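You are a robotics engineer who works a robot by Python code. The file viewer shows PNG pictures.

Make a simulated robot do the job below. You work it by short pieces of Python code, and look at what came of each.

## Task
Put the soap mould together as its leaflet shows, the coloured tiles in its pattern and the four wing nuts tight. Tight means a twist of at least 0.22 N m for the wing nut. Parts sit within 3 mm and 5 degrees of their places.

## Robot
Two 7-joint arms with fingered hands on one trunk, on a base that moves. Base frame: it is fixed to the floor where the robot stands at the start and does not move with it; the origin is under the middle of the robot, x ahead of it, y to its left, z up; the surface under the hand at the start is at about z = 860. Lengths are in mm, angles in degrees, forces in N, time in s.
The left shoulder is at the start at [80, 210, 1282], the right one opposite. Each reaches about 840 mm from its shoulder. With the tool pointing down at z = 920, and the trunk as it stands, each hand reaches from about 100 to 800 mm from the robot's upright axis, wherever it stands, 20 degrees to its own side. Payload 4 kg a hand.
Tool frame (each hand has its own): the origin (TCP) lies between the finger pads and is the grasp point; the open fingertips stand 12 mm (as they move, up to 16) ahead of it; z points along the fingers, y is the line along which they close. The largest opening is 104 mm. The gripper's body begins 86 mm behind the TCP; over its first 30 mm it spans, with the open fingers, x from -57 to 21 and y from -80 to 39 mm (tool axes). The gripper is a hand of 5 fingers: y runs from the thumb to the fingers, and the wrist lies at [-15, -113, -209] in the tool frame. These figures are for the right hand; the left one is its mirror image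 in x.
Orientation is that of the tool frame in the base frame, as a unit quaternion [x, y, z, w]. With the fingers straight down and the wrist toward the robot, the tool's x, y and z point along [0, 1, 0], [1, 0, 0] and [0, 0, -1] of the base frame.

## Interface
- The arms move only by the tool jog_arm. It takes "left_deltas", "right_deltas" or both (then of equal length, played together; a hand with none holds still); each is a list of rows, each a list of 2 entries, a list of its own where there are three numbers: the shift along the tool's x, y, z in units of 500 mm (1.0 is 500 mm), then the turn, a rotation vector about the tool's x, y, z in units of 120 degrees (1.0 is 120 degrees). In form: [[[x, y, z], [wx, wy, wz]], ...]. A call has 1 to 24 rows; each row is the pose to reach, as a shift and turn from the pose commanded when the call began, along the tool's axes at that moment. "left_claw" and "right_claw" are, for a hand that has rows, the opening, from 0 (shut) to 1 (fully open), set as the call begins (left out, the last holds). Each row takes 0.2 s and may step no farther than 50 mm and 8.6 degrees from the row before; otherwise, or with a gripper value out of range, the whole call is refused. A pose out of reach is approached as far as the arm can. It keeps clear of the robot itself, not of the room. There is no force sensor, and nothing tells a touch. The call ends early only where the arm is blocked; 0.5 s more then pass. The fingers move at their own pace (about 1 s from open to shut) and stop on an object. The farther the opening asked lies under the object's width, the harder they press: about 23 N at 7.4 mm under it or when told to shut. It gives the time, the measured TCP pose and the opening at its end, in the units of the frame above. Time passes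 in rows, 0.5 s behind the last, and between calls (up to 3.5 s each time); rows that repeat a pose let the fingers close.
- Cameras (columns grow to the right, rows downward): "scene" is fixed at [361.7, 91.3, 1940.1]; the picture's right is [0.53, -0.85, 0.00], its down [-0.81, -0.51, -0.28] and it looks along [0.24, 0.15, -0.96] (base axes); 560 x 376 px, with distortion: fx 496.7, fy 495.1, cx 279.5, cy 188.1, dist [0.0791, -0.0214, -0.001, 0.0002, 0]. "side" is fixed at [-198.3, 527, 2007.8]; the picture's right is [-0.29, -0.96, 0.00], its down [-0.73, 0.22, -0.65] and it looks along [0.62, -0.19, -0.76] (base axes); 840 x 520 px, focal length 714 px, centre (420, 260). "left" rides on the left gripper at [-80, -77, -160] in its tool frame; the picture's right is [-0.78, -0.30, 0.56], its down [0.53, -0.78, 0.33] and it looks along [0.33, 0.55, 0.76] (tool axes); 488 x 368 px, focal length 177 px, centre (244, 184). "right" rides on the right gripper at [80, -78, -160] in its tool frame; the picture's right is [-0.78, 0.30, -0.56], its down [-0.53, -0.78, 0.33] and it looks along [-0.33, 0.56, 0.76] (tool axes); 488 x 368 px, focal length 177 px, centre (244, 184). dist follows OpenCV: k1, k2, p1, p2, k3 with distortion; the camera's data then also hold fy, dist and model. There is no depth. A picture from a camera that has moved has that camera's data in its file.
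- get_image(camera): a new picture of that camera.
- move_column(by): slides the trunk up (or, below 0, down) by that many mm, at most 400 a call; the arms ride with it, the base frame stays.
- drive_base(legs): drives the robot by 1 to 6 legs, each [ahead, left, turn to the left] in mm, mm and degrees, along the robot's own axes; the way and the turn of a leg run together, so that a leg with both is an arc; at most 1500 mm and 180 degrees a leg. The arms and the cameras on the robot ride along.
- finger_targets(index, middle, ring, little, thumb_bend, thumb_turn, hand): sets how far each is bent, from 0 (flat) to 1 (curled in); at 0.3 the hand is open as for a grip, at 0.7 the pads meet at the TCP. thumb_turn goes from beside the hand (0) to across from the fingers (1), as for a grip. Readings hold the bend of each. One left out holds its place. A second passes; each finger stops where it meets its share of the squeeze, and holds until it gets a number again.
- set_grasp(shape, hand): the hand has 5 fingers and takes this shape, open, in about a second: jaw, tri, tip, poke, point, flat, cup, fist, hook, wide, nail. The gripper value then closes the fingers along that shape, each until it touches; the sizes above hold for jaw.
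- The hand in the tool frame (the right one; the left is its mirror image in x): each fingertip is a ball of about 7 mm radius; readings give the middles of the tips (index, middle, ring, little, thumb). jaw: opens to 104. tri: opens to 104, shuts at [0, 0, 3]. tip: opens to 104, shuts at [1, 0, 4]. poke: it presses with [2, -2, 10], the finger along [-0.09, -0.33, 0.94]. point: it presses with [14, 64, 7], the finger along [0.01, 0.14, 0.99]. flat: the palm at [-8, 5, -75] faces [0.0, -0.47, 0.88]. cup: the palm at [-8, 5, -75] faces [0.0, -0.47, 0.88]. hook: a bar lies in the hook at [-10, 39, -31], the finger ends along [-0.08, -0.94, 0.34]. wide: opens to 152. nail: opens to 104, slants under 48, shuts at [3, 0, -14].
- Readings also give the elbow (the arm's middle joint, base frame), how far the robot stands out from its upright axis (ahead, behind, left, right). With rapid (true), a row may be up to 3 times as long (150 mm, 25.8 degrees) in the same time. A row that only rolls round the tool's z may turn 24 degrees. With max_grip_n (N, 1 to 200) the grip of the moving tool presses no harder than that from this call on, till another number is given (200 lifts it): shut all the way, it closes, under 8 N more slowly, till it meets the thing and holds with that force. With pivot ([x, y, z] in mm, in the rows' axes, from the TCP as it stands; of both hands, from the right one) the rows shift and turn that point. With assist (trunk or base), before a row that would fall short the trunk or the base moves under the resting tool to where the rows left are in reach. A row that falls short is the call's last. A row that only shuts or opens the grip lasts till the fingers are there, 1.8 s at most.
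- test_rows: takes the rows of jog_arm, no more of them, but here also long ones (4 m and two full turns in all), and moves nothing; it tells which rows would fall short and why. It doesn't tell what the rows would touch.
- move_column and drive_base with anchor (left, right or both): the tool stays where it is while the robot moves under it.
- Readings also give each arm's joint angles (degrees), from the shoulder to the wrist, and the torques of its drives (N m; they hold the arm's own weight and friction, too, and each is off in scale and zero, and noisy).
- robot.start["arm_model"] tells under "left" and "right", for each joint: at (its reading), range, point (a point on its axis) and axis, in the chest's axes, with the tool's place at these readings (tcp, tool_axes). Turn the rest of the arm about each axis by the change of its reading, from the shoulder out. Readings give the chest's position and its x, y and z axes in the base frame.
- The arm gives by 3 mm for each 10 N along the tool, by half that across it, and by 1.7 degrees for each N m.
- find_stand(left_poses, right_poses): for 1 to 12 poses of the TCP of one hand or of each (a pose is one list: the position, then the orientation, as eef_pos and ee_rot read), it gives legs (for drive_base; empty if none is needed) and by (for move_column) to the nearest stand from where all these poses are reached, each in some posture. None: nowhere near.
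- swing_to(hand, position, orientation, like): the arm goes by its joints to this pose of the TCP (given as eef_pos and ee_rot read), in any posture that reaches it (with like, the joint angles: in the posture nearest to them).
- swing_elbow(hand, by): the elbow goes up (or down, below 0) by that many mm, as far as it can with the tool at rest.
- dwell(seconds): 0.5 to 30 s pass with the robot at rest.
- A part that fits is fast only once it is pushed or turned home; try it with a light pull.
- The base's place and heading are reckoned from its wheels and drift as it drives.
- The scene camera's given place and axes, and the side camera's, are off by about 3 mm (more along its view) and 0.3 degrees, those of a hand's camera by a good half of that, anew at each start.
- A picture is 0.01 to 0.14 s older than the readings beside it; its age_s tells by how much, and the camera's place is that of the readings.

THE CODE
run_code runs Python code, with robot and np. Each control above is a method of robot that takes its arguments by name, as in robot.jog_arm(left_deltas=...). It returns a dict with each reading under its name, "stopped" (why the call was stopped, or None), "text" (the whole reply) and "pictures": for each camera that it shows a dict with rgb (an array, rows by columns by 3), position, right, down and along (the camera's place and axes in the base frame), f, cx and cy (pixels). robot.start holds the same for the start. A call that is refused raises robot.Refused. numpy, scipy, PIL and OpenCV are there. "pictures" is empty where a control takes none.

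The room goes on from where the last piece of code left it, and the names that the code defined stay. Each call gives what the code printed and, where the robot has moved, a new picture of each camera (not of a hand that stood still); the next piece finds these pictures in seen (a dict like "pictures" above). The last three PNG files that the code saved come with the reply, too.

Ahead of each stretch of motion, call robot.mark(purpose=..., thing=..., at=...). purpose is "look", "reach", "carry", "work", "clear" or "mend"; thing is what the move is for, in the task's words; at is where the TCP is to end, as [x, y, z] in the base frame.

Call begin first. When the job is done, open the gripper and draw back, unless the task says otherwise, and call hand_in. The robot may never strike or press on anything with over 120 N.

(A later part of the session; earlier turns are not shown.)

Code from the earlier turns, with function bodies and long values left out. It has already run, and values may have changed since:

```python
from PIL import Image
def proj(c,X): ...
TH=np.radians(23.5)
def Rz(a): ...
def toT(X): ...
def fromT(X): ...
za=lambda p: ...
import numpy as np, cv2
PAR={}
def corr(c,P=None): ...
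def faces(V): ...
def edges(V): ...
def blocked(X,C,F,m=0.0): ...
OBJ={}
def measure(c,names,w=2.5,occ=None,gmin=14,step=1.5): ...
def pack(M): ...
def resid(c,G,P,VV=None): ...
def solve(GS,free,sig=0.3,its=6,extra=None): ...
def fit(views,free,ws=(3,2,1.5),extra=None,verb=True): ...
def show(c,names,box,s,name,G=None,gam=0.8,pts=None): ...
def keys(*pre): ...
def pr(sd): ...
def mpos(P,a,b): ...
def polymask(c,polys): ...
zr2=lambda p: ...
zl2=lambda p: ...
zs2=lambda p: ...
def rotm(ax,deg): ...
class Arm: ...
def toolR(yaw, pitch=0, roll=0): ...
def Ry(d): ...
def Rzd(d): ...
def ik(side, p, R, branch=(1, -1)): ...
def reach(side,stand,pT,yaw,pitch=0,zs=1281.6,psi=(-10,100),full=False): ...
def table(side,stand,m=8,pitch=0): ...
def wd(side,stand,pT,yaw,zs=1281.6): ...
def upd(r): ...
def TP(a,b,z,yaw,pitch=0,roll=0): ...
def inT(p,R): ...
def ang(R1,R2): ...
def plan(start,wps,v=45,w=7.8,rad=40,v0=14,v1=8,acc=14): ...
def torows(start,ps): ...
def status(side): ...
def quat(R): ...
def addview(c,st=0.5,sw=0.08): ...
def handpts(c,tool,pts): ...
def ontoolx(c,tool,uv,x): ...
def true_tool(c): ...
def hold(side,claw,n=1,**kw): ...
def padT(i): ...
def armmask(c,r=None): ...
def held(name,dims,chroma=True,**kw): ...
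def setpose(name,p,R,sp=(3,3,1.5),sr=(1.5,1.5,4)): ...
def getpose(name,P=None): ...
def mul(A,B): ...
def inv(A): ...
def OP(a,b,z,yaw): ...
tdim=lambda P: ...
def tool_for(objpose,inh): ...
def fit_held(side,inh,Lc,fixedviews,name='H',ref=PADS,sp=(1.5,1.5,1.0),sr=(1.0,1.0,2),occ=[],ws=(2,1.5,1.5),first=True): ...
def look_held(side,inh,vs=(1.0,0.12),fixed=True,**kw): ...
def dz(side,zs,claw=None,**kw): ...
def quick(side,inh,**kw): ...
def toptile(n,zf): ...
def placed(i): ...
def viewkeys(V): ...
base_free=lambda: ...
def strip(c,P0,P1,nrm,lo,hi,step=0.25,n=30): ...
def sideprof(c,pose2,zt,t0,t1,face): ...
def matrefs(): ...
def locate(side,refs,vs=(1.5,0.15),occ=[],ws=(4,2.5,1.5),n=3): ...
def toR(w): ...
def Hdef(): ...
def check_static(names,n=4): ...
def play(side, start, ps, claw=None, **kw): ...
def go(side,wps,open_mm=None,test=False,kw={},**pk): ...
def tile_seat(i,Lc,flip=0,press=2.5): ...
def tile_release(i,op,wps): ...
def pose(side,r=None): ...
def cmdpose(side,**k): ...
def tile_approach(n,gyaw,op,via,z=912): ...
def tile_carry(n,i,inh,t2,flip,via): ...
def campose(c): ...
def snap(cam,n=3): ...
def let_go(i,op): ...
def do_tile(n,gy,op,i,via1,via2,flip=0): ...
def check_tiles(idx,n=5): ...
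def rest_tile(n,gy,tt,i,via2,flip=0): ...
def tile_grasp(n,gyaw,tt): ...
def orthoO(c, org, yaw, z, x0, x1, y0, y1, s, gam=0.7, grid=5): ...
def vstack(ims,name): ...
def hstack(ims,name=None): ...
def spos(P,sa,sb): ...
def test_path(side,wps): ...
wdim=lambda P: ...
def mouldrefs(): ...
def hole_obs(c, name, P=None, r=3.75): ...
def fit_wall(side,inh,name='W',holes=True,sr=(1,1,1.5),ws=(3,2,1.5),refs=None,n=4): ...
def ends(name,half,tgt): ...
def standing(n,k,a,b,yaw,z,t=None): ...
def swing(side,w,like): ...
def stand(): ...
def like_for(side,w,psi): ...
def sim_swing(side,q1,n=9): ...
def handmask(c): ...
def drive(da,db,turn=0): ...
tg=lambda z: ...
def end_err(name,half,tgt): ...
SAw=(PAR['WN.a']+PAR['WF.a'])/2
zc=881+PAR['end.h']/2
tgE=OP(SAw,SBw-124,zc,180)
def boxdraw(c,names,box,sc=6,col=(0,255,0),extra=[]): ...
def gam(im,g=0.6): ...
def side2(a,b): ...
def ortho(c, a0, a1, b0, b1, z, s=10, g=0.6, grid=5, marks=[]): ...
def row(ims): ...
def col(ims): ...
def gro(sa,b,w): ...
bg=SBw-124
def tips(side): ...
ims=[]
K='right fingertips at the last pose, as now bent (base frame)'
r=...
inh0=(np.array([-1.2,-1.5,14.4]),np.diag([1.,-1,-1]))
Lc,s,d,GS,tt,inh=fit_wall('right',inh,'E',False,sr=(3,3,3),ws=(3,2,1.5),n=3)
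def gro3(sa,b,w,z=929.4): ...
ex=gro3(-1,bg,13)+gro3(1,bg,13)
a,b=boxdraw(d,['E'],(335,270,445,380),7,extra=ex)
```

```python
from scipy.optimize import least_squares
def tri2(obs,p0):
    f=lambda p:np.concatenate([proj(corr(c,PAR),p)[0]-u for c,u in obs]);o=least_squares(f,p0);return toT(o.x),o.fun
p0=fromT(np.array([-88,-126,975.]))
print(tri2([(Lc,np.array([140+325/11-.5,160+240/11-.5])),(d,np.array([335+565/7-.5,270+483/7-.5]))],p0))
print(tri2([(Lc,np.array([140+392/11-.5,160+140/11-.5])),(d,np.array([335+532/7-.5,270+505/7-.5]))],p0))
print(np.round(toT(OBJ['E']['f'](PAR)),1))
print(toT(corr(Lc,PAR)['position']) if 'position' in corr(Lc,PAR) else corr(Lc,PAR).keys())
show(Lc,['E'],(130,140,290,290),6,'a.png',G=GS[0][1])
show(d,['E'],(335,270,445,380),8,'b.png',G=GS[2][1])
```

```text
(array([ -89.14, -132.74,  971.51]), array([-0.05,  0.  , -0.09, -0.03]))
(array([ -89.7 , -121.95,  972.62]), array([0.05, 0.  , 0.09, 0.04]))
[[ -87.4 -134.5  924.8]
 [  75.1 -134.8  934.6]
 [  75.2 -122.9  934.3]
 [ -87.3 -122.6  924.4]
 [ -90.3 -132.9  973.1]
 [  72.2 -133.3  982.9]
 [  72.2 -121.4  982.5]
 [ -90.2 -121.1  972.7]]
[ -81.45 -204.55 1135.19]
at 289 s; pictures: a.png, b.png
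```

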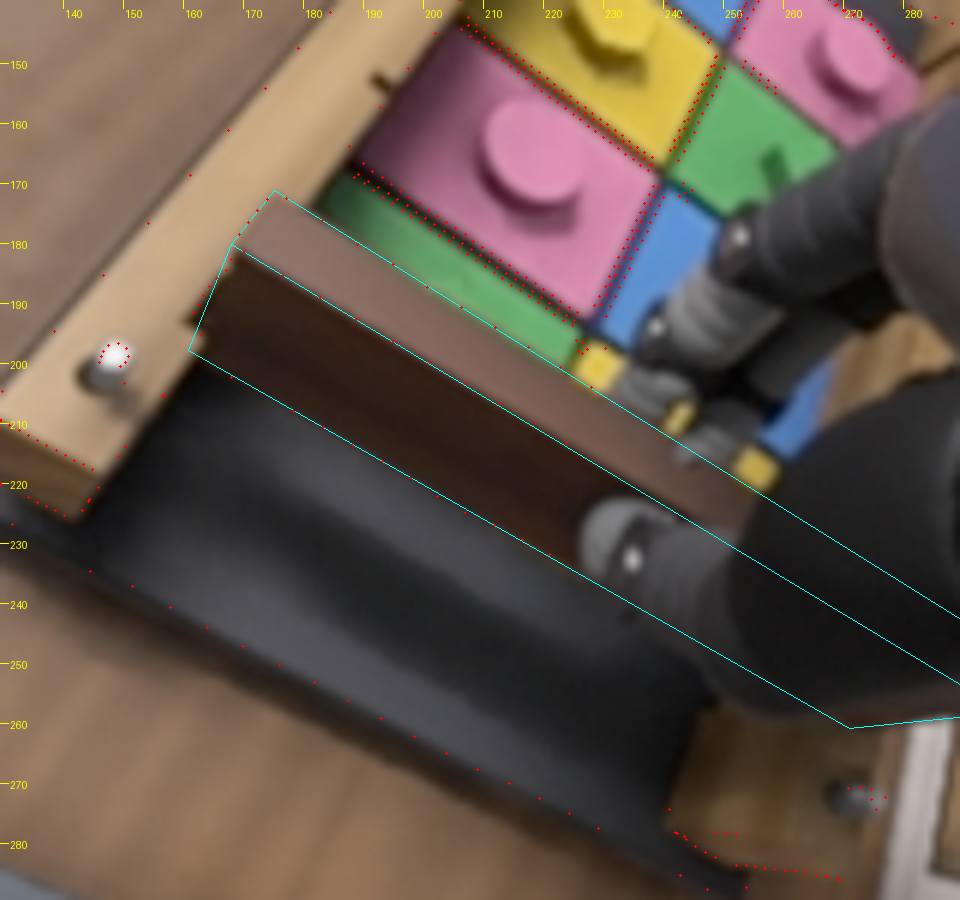

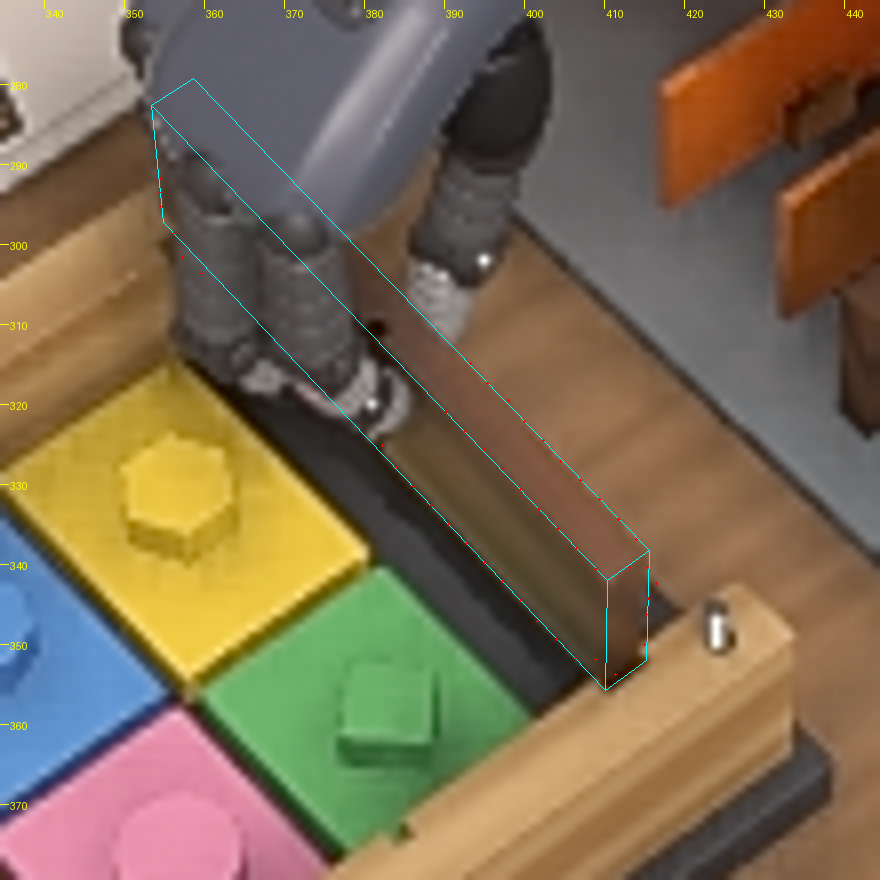

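```python
def shiftT(w,da=0,db=0,dz_=0): return (w[0]+Rz(TH)@np.array([da,db,dz_]),w[1])
print(TH)
w=shiftT(tt,-2.3,1.3,0)
print(inT(*w),inT(*tt))
```

```text
0.41015237421866746
[ -10.06 -124.45  971.54   92.86   -1.34   -0.12] [  -7.76 -125.75  971.54   92.86   -1.34   -0.12]
at 289 s; pictures: none, as the robot has not moved
```

```python
r=play('right',tt,plan(tt,[w],v=1.5,v0=1,v1=1,acc=1,w=2))
Lc,s,d,GS,tt,inh=fit_wall('right',inh,'E',False,sr=(3,3,3),ws=(3,2,1.5),n=3)
ends('E',81.4,tgE);print(r['right_fingertips'])
a,b=boxdraw(Lc,['E'],(140,160,210,220),11,extra=ex);side2(gam(a,0.8),gam(b,0.8)).save('a.png')
a,b=boxdraw(d,['E'],(335,270,445,380),7,extra=ex);side2(gam(a),gam(b)).save('b.png')
```

```text
E.a=-8.26(+0.8,s0.17)  E.b=-126.40(+0.4,s0.16)  E.z=953.56(-0.3,s0.47)  E.ra=-1.90(-0.2,s0.34)  E.rb=-2.89(+0.7,s0.44)  E.yaw=181.04(+1.3,s0.15) [43, 0, 45]
tool true [  -9.23 -124.59  971.77   92.79   -1.27   -0.06] cmd [ -12.12 -125.7   970.78   93.11   -1.38    0.21]
  end 1 off [ 1.14 -2.41] bottom z 925.4
  end -1 off [0.91 0.67] bottom z 933.5
[[9.1, 10.7, 4.0], [-9.5, 8.0, 2.9], [-25.2, -3.5, -65.5], [-37.6, -4.9, -69.9], [-0.7, -12.7, 2.6]]
at 293 s; pictures: scene, side, a.png, b.png
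```

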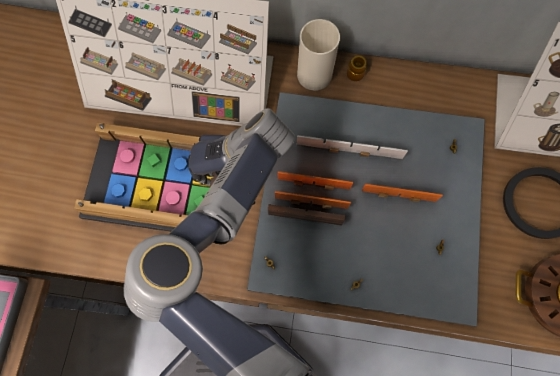

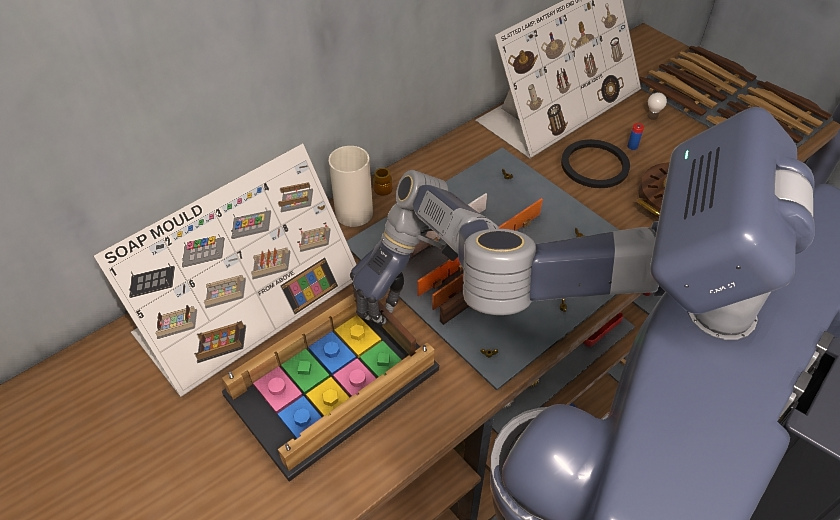

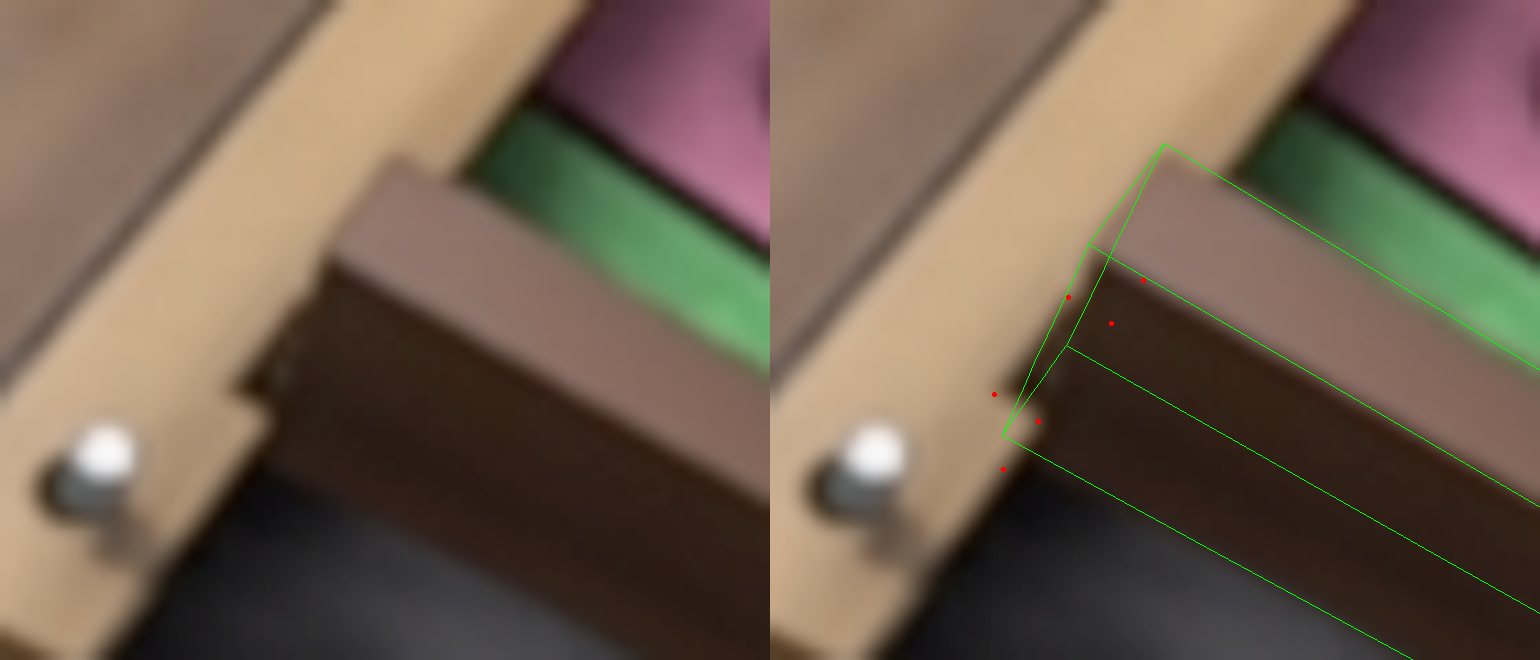

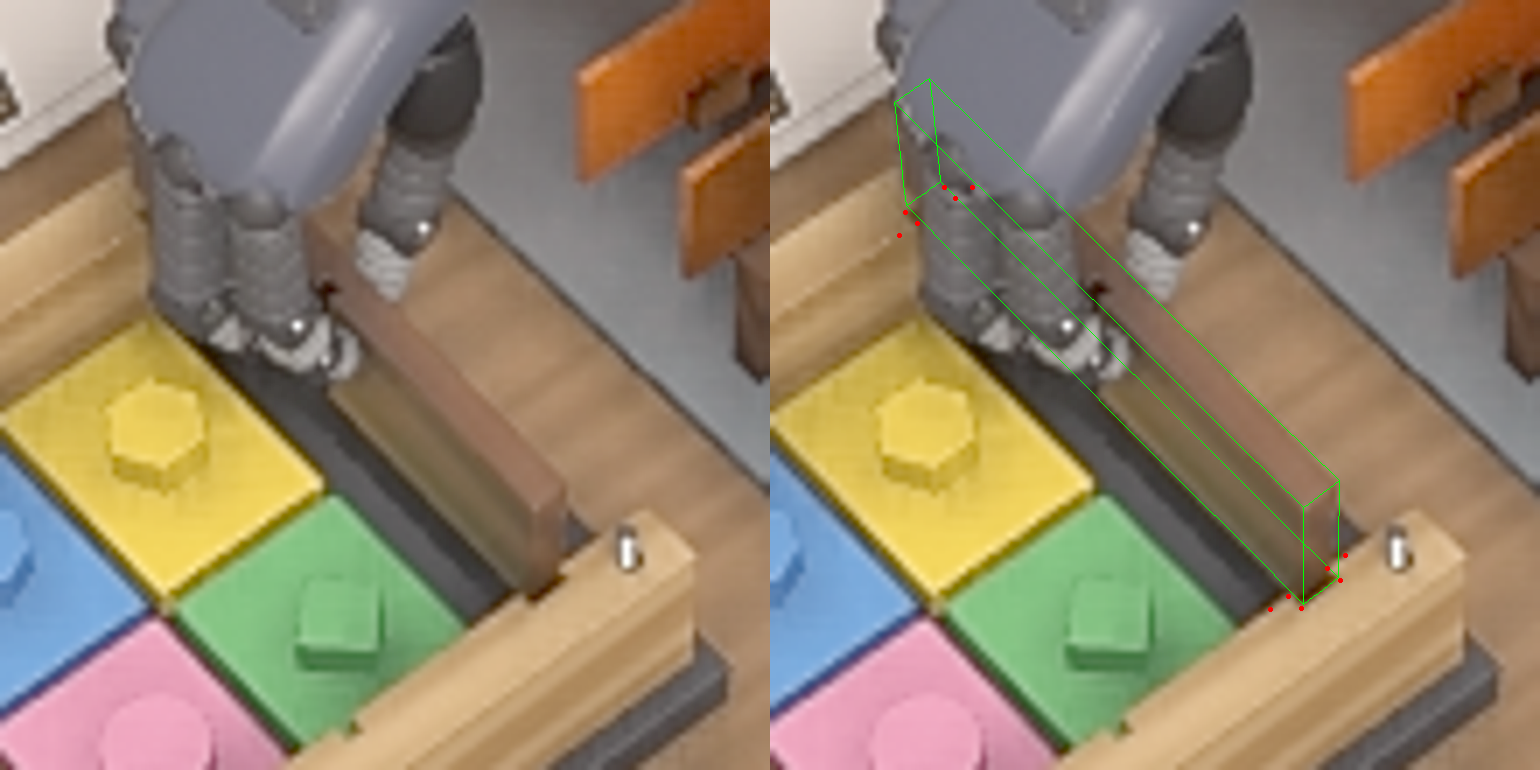

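```python
robot.mark(purpose='mend',thing='end wall',at=[float(x) for x in tool_for(OP(SAw,bg,zc+51.4,180),inh)[0]])
# in-hand pose as it was before the wall was pushed against the face (unloaded fingers)
PAR['E.a']+=1.0;PAR['E.yaw']=180.2
inh1=mul(inv(tt),getpose('E'))
w=tool_for(OP(SAw+0.3,bg,zc+48.4+3,180),inh1);print(inT(*w))
w1=shiftT(tt,1.5,0,1)
r=play('right',tt,plan(tt,[w1,w],v=3,v0=2,v1=1.5,acc=1,w=1.5,rad=1))
Lc,s,d,GS,tt,inh=fit_wall('right',inh1,'E',False,sr=(2,2,2),ws=(4,3,2,1.5),n=3)
ends('E',81.4,tgE);print(r['right_fingertips'])
def notch(): 
    p,R=getpose('E');return [p+R@np.array([x,y,24.2]) for x,y in((2.3,-6),(2.3,-1),(-2.3,-1),(-2.3,-6))]
a,b=boxdraw(Lc,['E'],(140,160,210,220),11,extra=ex);side2(gam(a,0.8),gam(b,0.8)).save('a.png')
a,b=boxdraw(d,['E'],(335,270,445,380),7,extra=ex+notch());side2(gam(a),gam(b)).save('b.png')
```

```text
[  -8.81 -125.13  974.93   92.54   -4.15    1.85]
E.a=-8.47(+0.2,s0.16)  E.b=-127.13(-0.7,s0.14)  E.z=956.45(+0.1,s0.44)  E.ra=-2.14(-2.3,s0.34)  E.rb=-5.59(-5.2,s0.41)  E.yaw=-179.17(+0.5,s0.12) [47, 0, 46]
tool true [  -9.84 -125.33  974.44   92.92   -3.8     1.99] cmd [ -11.7  -126.24  973.94   92.86   -4.26    2.11]
  end 1 off [ 2.35 -3.03] bottom z 924.5
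  end -1 off [ 1.57 -0.38] bottom z 940.3
[[9.1, 10.7, 4.0], [-9.5, 8.0, 2.9], [-25.2, -3.5, -65.5], [-37.6, -4.9, -69.9], [-0.3, -13.2, 2.9]]
at 295 s; pictures: scene, side, a.png, b.png
```

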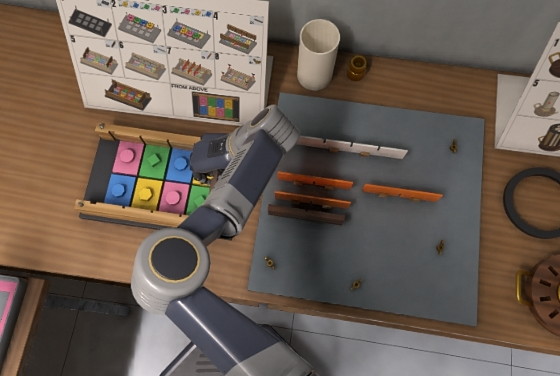

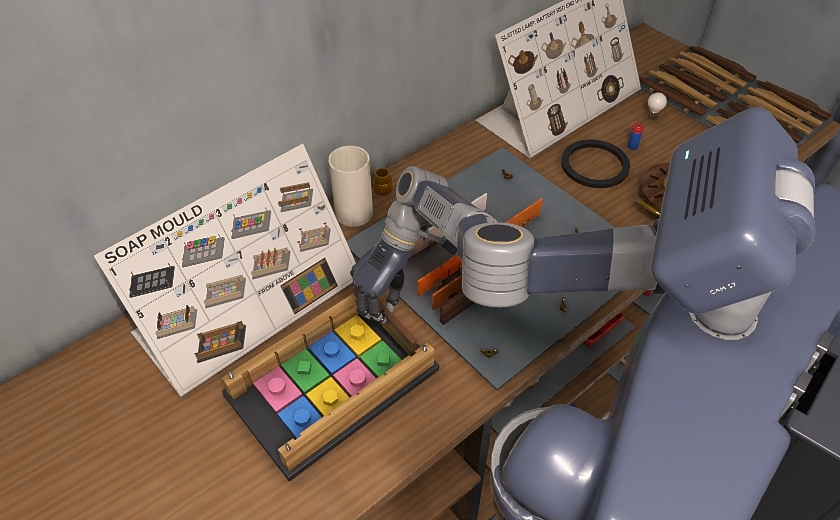

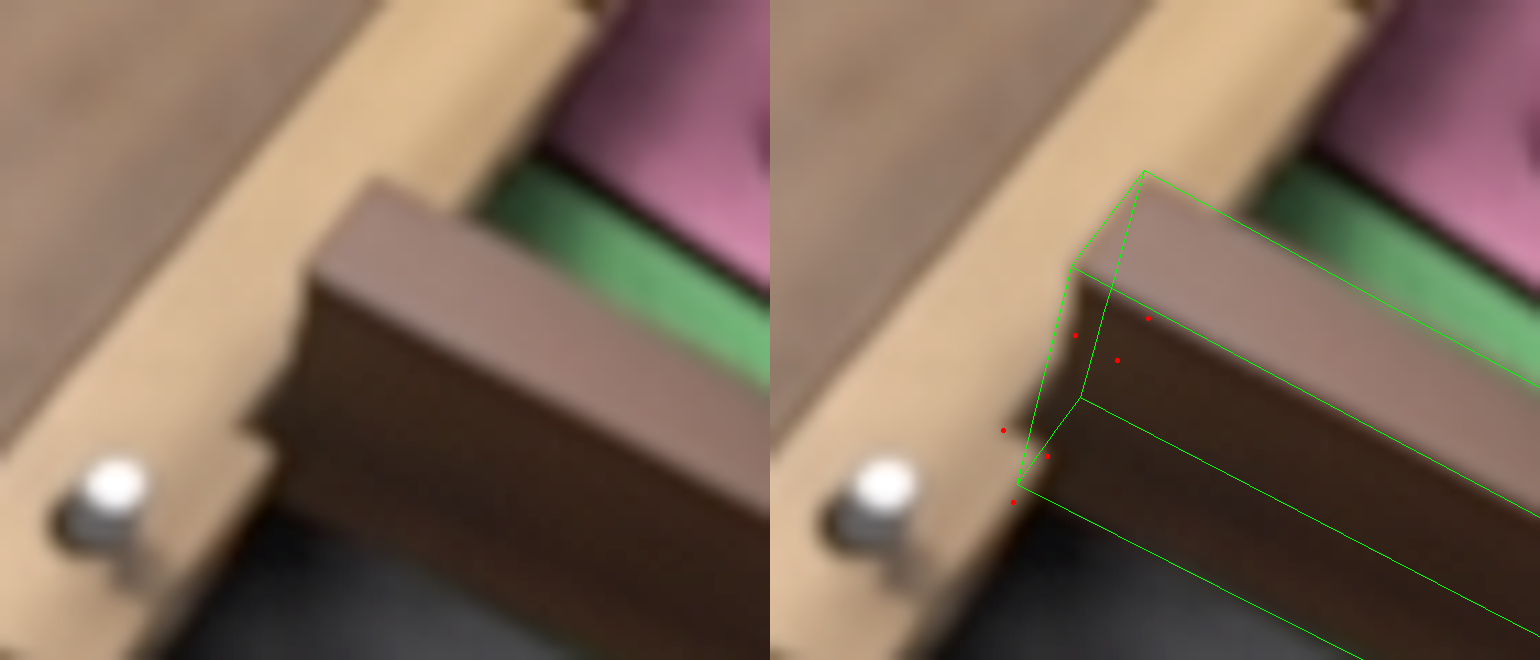

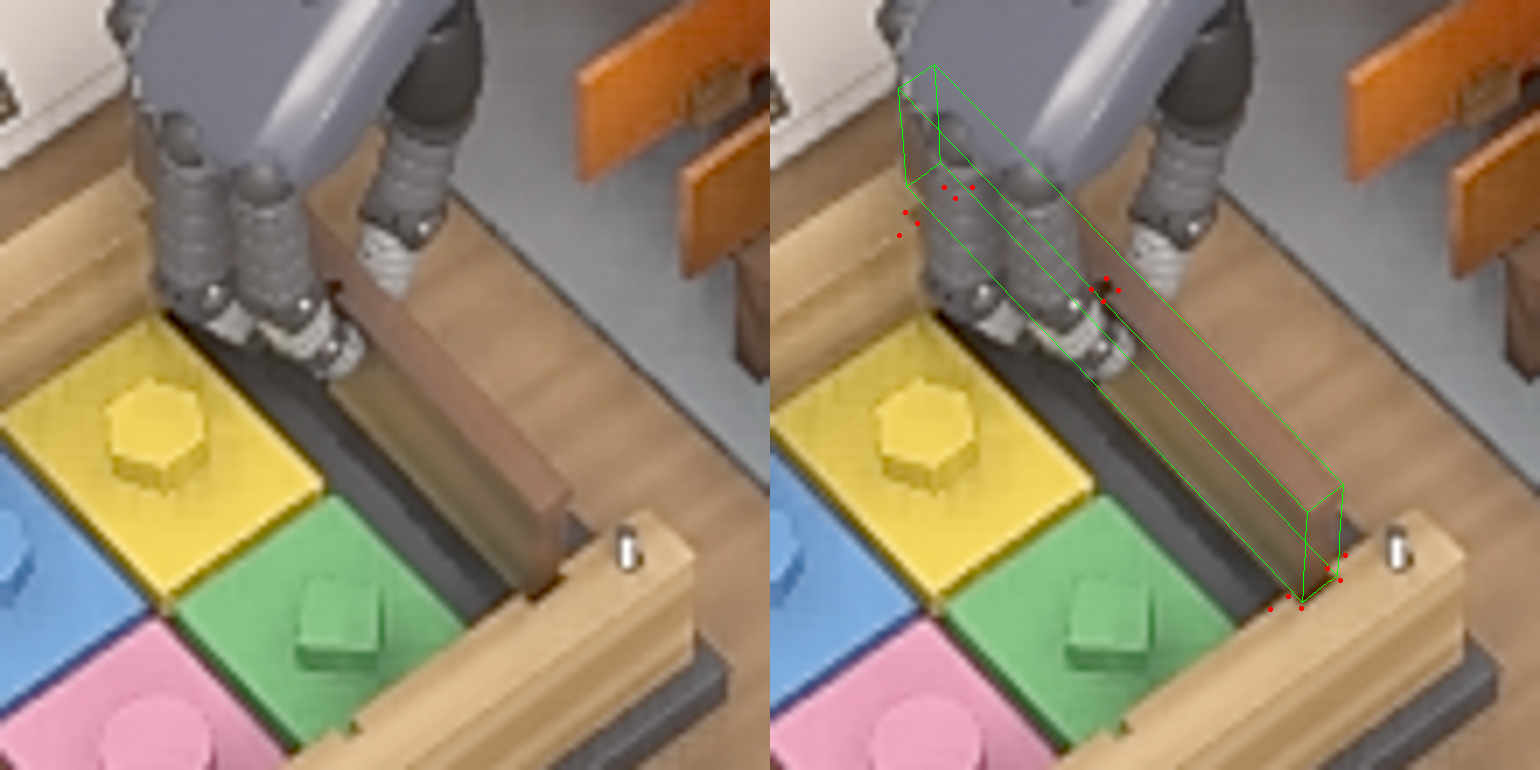

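```python
Lc,s,d,GS,tt,inh=fit_wall('right',inh,'E',False,sr=(2,2,2),ws=(3,2,1.5),n=2)
w1=shiftT(tt,4.5,0,0)
w2=tool_for(OP(PAR['E.a']+5,bg,zc+48.4+3.5,180),inh);w3=tool_for(OP(SAw+1.5,bg,zc+48.4+3.5,180),inh);print(inT(*w2))
r=play('right',tt,plan(tt,[w1,w2,w3],v=3,v0=2,v1=1.5,acc=1,w=1.8,rad=1))
Lc,s,d,GS,tt,inh=fit_wall('right',inh,'E',False,sr=(2,2,2),ws=(4,3,2,1.5),n=3)
ends('E',81.4,tgE);print(r['right_fingertips'])
a,b=boxdraw(Lc,['E'],(140,160,210,220),11,extra=ex);side2(gam(a,0.8),gam(b,0.8)).save('a.png')
a,b=boxdraw(d,['E'],(335,270,445,380),7,extra=ex+notch());side2(gam(a),gam(b)).save('b.png')
```

```text
E.a=-8.54(-0.0,s0.15)  E.b=-126.94(-0.0,s0.14)  E.z=957.55(+0.9,s0.46)  E.ra=-2.14(+0.0,s0.36)  E.rb=-6.39(-0.8,s0.42)  E.yaw=-179.22(-0.0,s0.12) [47, 0, 43]
tool true [  -9.92 -125.11  974.66   92.9    -3.74    1.98] cmd [ -11.7  -126.24  973.94   92.86   -4.26    2.11]
[  -2.98 -125.15  974.31   91.75  -10.01    4.24]
E.a=-8.34(-0.7,s0.15)  E.b=-126.01(+0.4,s0.12)  E.z=958.43(+1.3,s0.27)  E.ra=0.13(+0.0,s0.31)  E.rb=1.98(+1.6,s0.23)  E.yaw=176.09(-3.5,s0.11) [60, 0, 48]
tool true [  -7.01 -125.29  974.35   91.31  -10.38    4.42] cmd [  -7.8  -126.28  973.59   91.69  -10.53    4.37]
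  end 1 off [-0.87  5.92] bottom z 937.1
  end -1 off [-1.35 -5.16] bottom z 931.4
[[9.1, 10.7, 4.0], [-9.5, 8.0, 2.9], [-25.2, -3.5, -65.5], [-37.6, -4.9, -69.9], [1.2, -13.2, 2.9]]
at 303 s; pictures: scene, right, side, a.png, b.png
```

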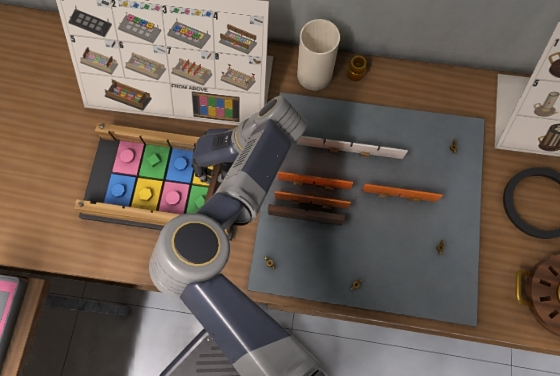

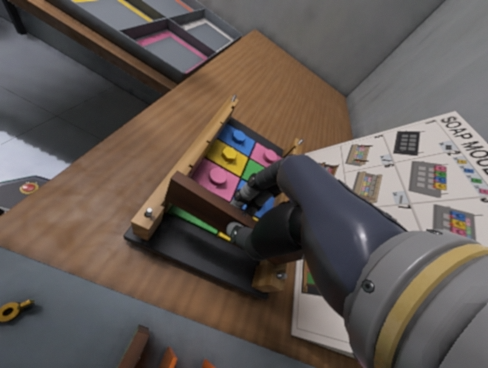

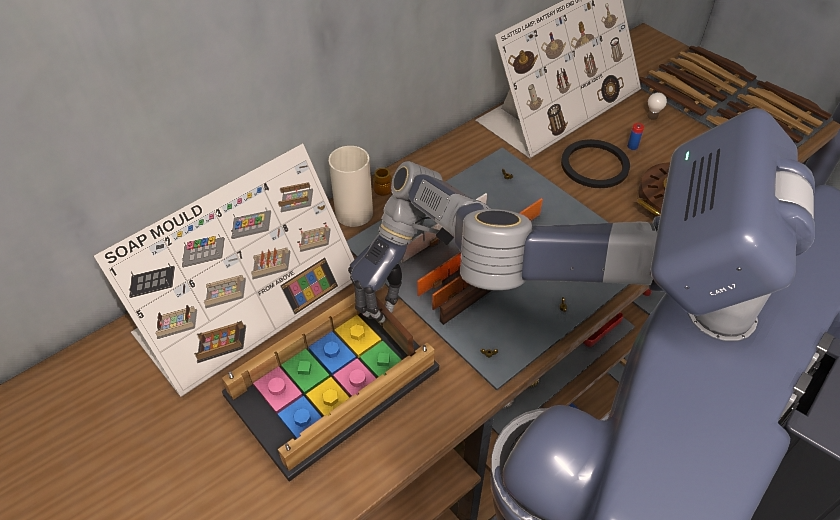

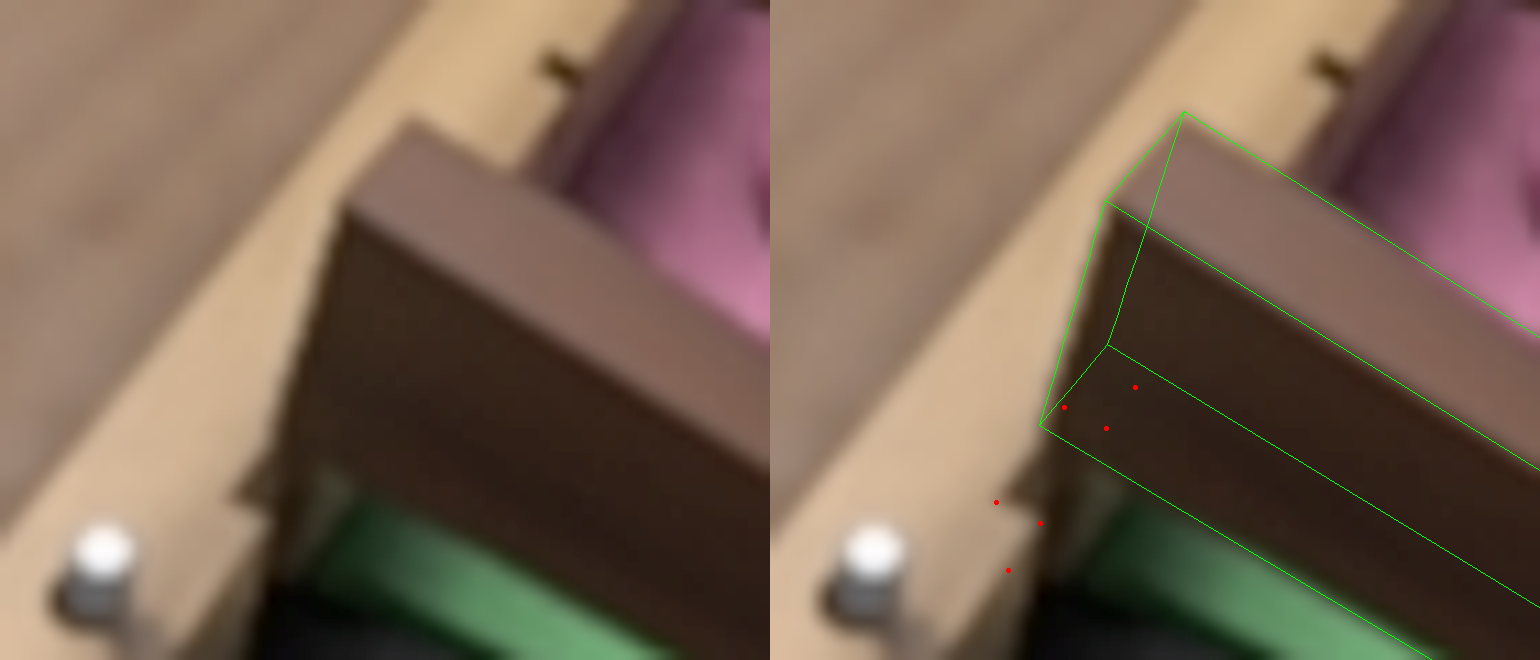

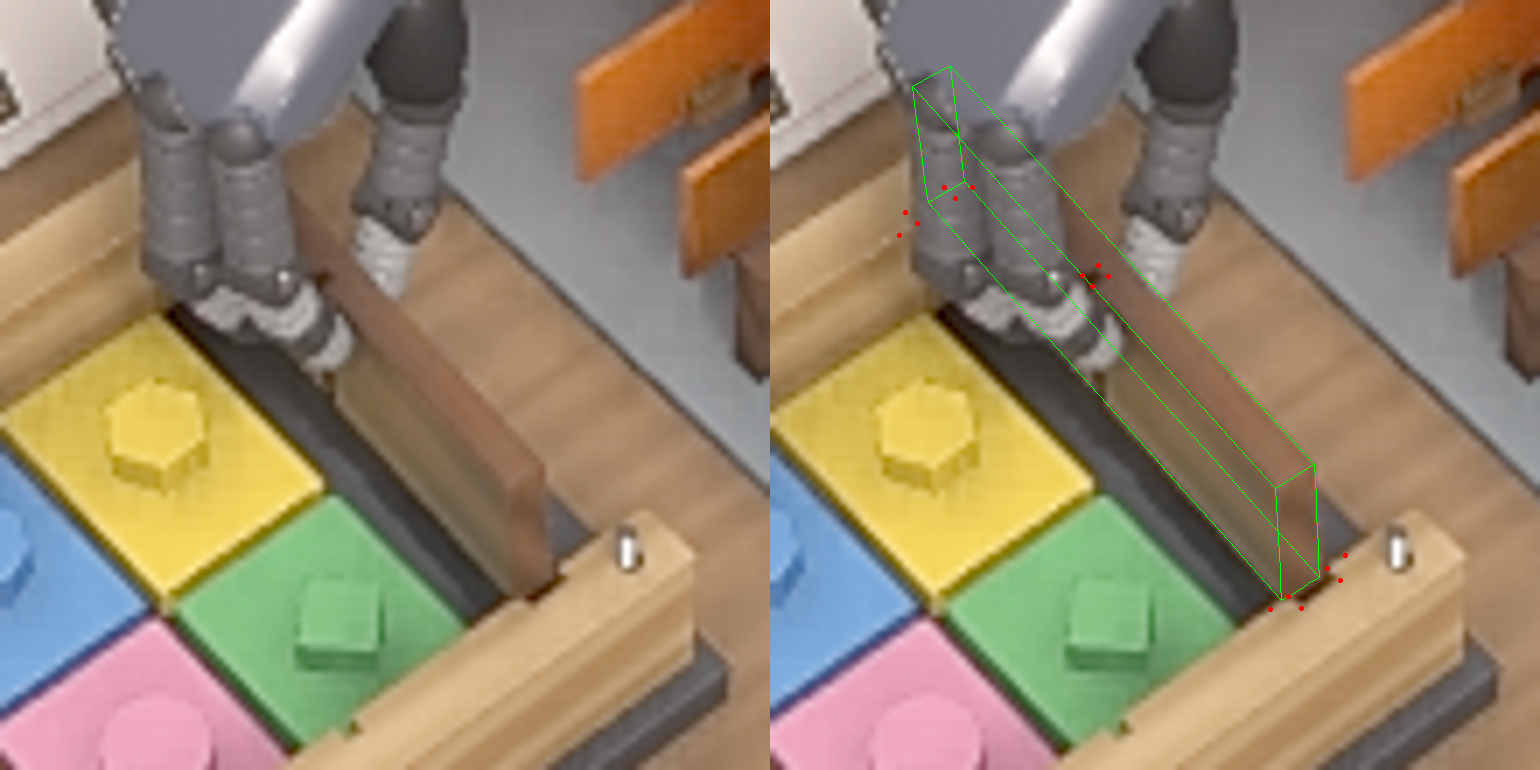

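```python
robot.mark(purpose='carry',thing='end wall',at=[float(x) for x in tool_for(OP(SAw,bg,zc,180),inh)[0]])
Lc,s,d,GS,tt,inh=fit_wall('right',inh,'E',False,sr=(2,2,2),ws=(3,2,1.5),n=2)
w=tool_for(OP(SAw-0.3,bg,zc+48.4+3,180),inh);print(inT(*w))
r=play('right',tt,plan(tt,[w],v=3,v0=2,v1=1.5,acc=1,w=1.5))
Lc,s,d,GS,tt,inh=fit_wall('right',inh,'E',False,sr=(2,2,2),ws=(4,3,2,1.5),n=3)
ends('E',81.4,tgE);print(r['right_fingertips'])
a,b=boxdraw(Lc,['E'],(130,160,200,220),11,extra=ex);side2(gam(a,0.8),gam(b,0.8)).save('a.png')
a,b=boxdraw(d,['E'],(335,270,445,380),7,extra=ex+notch());side2(gam(a),gam(b)).save('b.png')
```

```text
E.a=-8.31(-0.1,s0.15)  E.b=-126.01(-0.0,s0.12)  E.z=958.40(-0.0,s0.27)  E.ra=0.11(-0.0,s0.31)  E.rb=1.99(-0.0,s0.23)  E.yaw=176.14(+0.0,s0.11) [59, 0, 44]
tool true [  -6.95 -125.31  974.39   91.31  -10.39    4.43] cmd [  -7.8  -126.28  973.59   91.69  -10.53    4.37]
[  -7.62 -125.54  972.62   95.33   -8.7     3.74]
E.a=-7.43(+0.1,s0.14)  E.b=-126.12(+0.2,s0.11)  E.z=956.75(+0.2,s0.27)  E.ra=-0.14(-0.1,s0.29)  E.rb=0.76(+0.6,s0.24)  E.yaw=-178.21(+1.6,s0.10) [54, 0, 59]
tool true [  -6.79 -125.54  972.59   95.51   -8.83    3.71] cmd [  -8.47 -126.52  971.82   95.71   -8.84    3.7 ]
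  end 1 off [ 0.37 -2.39] bottom z 933.6
  end -1 off [0.27 2.7 ] bottom z 931.5
[[9.1, 10.7, 4.0], [-8.8, 9.2, 3.5], [-25.2, -3.5, -65.5], [-37.6, -4.9, -69.9], [0.2, -12.4, 2.2]]
at 308 s; pictures: scene, right, side, a.png, b.png
```

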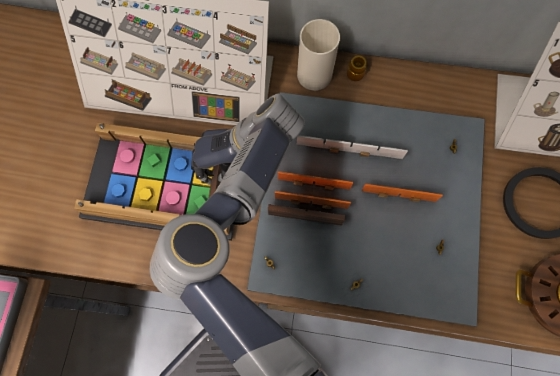

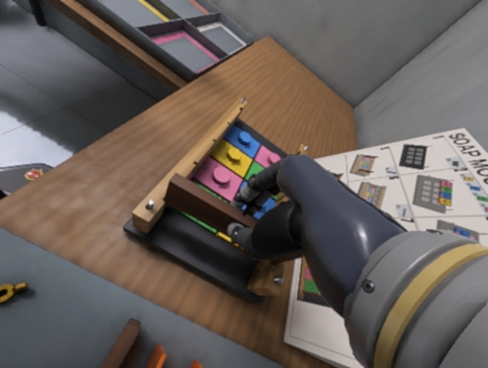

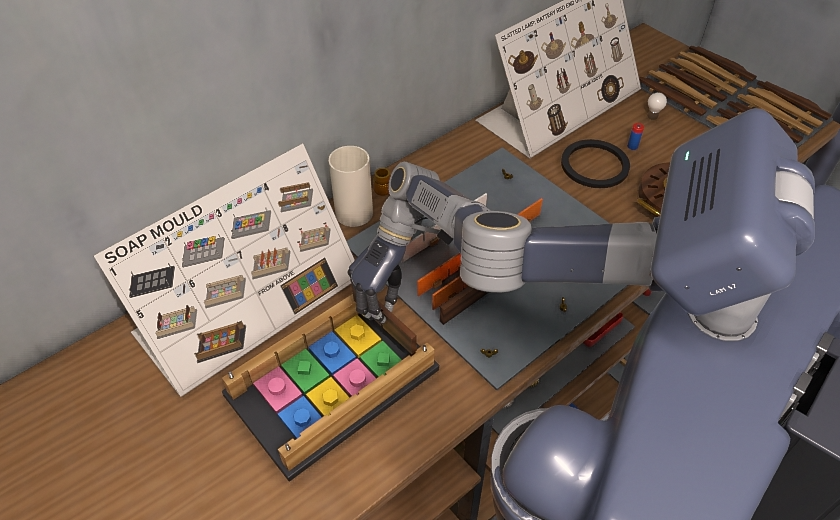

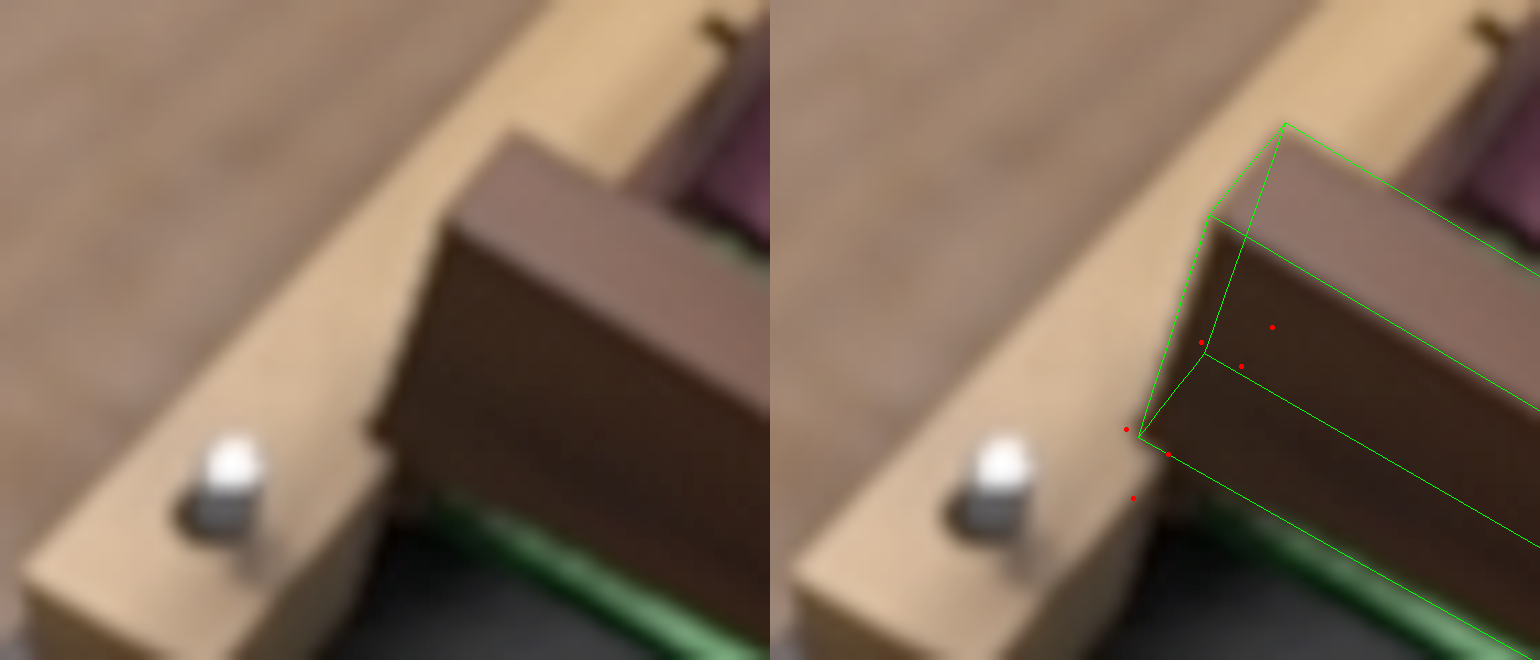

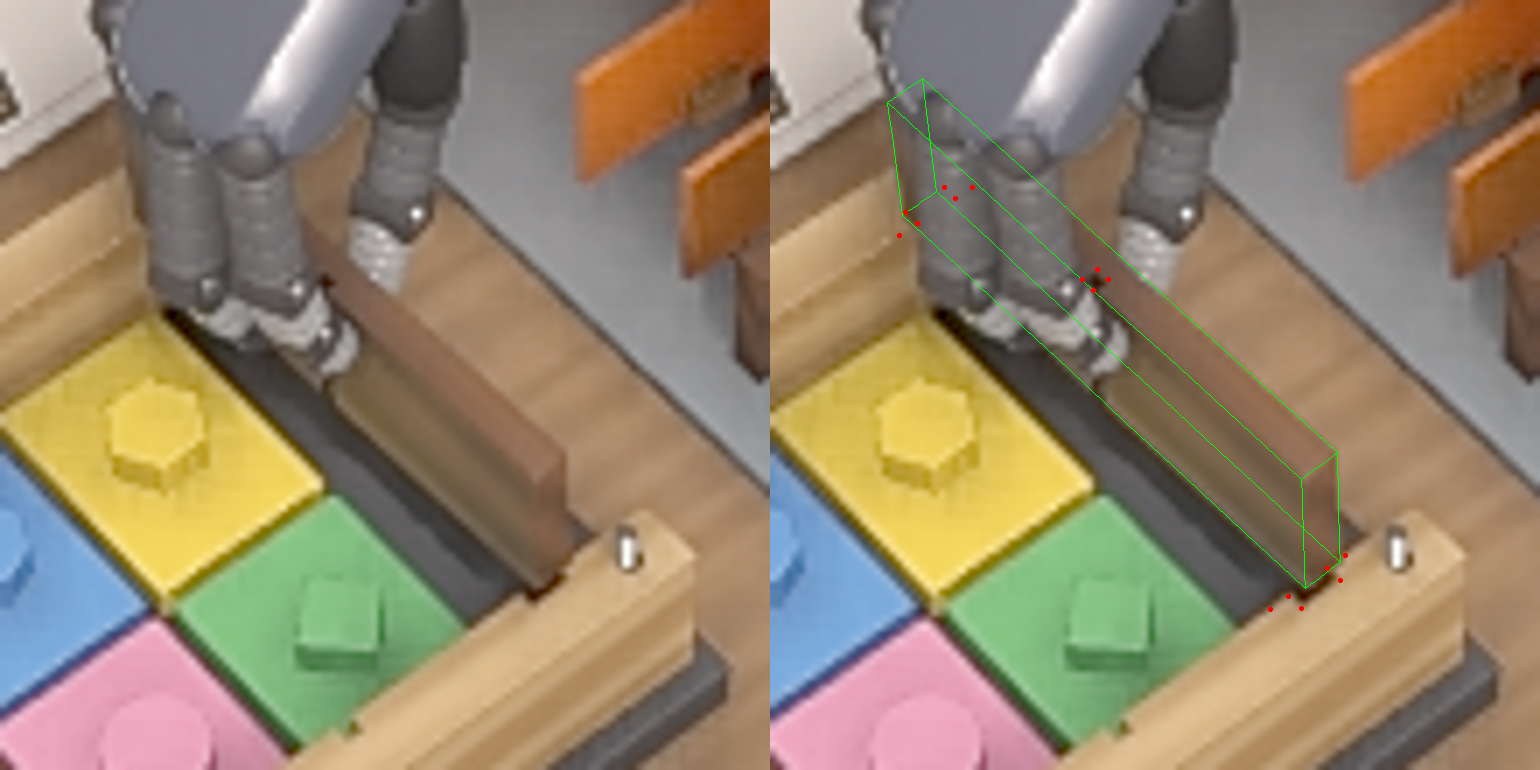

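```python
Lc,s,d,GS,tt,inh=fit_wall('right',inh,'E',False,sr=(2,2,2),ws=(3,2,1.5),n=2)
ends('E',81.4,tgE)
w1=tool_for(OP(SAw,bg,zc+48.4+2,180),inh);w2=tool_for(OP(SAw,bg,zc+48.4-5,180),inh)
ps=plan(tt,[w1],v=2,v0=1.5,v1=1,acc=1,w=1.0)+[w1]+plan(w1,[w2],v=1.5,v0=1,v1=1.5,acc=1)
r=play('right',tt,ps)
Lc,s,d,GS,tt,inh2=fit_wall('right',inh,'E',False,sr=(2,2,2),ws=(5,3,2,1.5),n=3)
ends('E',81.4,tgE);print(r['right_fingertips'],inh2[0]-inh[0])
a,b=boxdraw(Lc,['E'],(130,160,200,220),11,extra=ex);side2(gam(a,0.8),gam(b,0.8)).save('a.png')
a,b=boxdraw(d,['E'],(335,270,445,380),7,extra=ex+notch());side2(gam(a),gam(b)).save('b.png')
```

```text
E.a=-7.39(+0.1,s0.14)  E.b=-126.33(-0.4,s0.11)  E.z=956.42(-0.6,s0.27)  E.ra=-0.34(-0.2,s0.30)  E.rb=-0.19(-0.9,s0.23)  E.yaw=-177.77(+0.4,s0.10) [56, 0, 64]
tool true [  -6.92 -125.44  972.77   95.51   -8.77    3.75] cmd [  -8.47 -126.52  971.82   95.71   -8.84    3.7 ]
  end 1 off [ 0.83 -3.32] bottom z 932.0
  end -1 off [0.7  3.03] bottom z 932.5
E.a=-8.43(-0.4,s0.13)  E.b=-126.89(-0.5,s0.13)  E.z=948.41(+0.1,s0.27)  E.ra=-0.59(-0.5,s0.34)  E.rb=4.05(+4.0,s0.22)  E.yaw=-179.07(+0.6,s0.11) [49, 0, 62]
tool true [  -7.58 -125.58  964.67   93.54   -8.85    4.34] cmd [  -9.07 -126.64  964.     93.46   -8.86    4.38]
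  end 1 off [-1.86 -2.1 ] bottom z 930.0
  end -1 off [-2.29  0.48] bottom z 918.5
[[8.9, 8.7, 3.9], [-8.2, 7.9, 2.8], [-25.2, -3.5, -65.5], [-37.6, -4.9, -69.9], [-0.4, -12.2, 3.1]] [ 0.35 -0.49 -0.09]
at 316 s; pictures: scene, right, side, a.png, b.png
```

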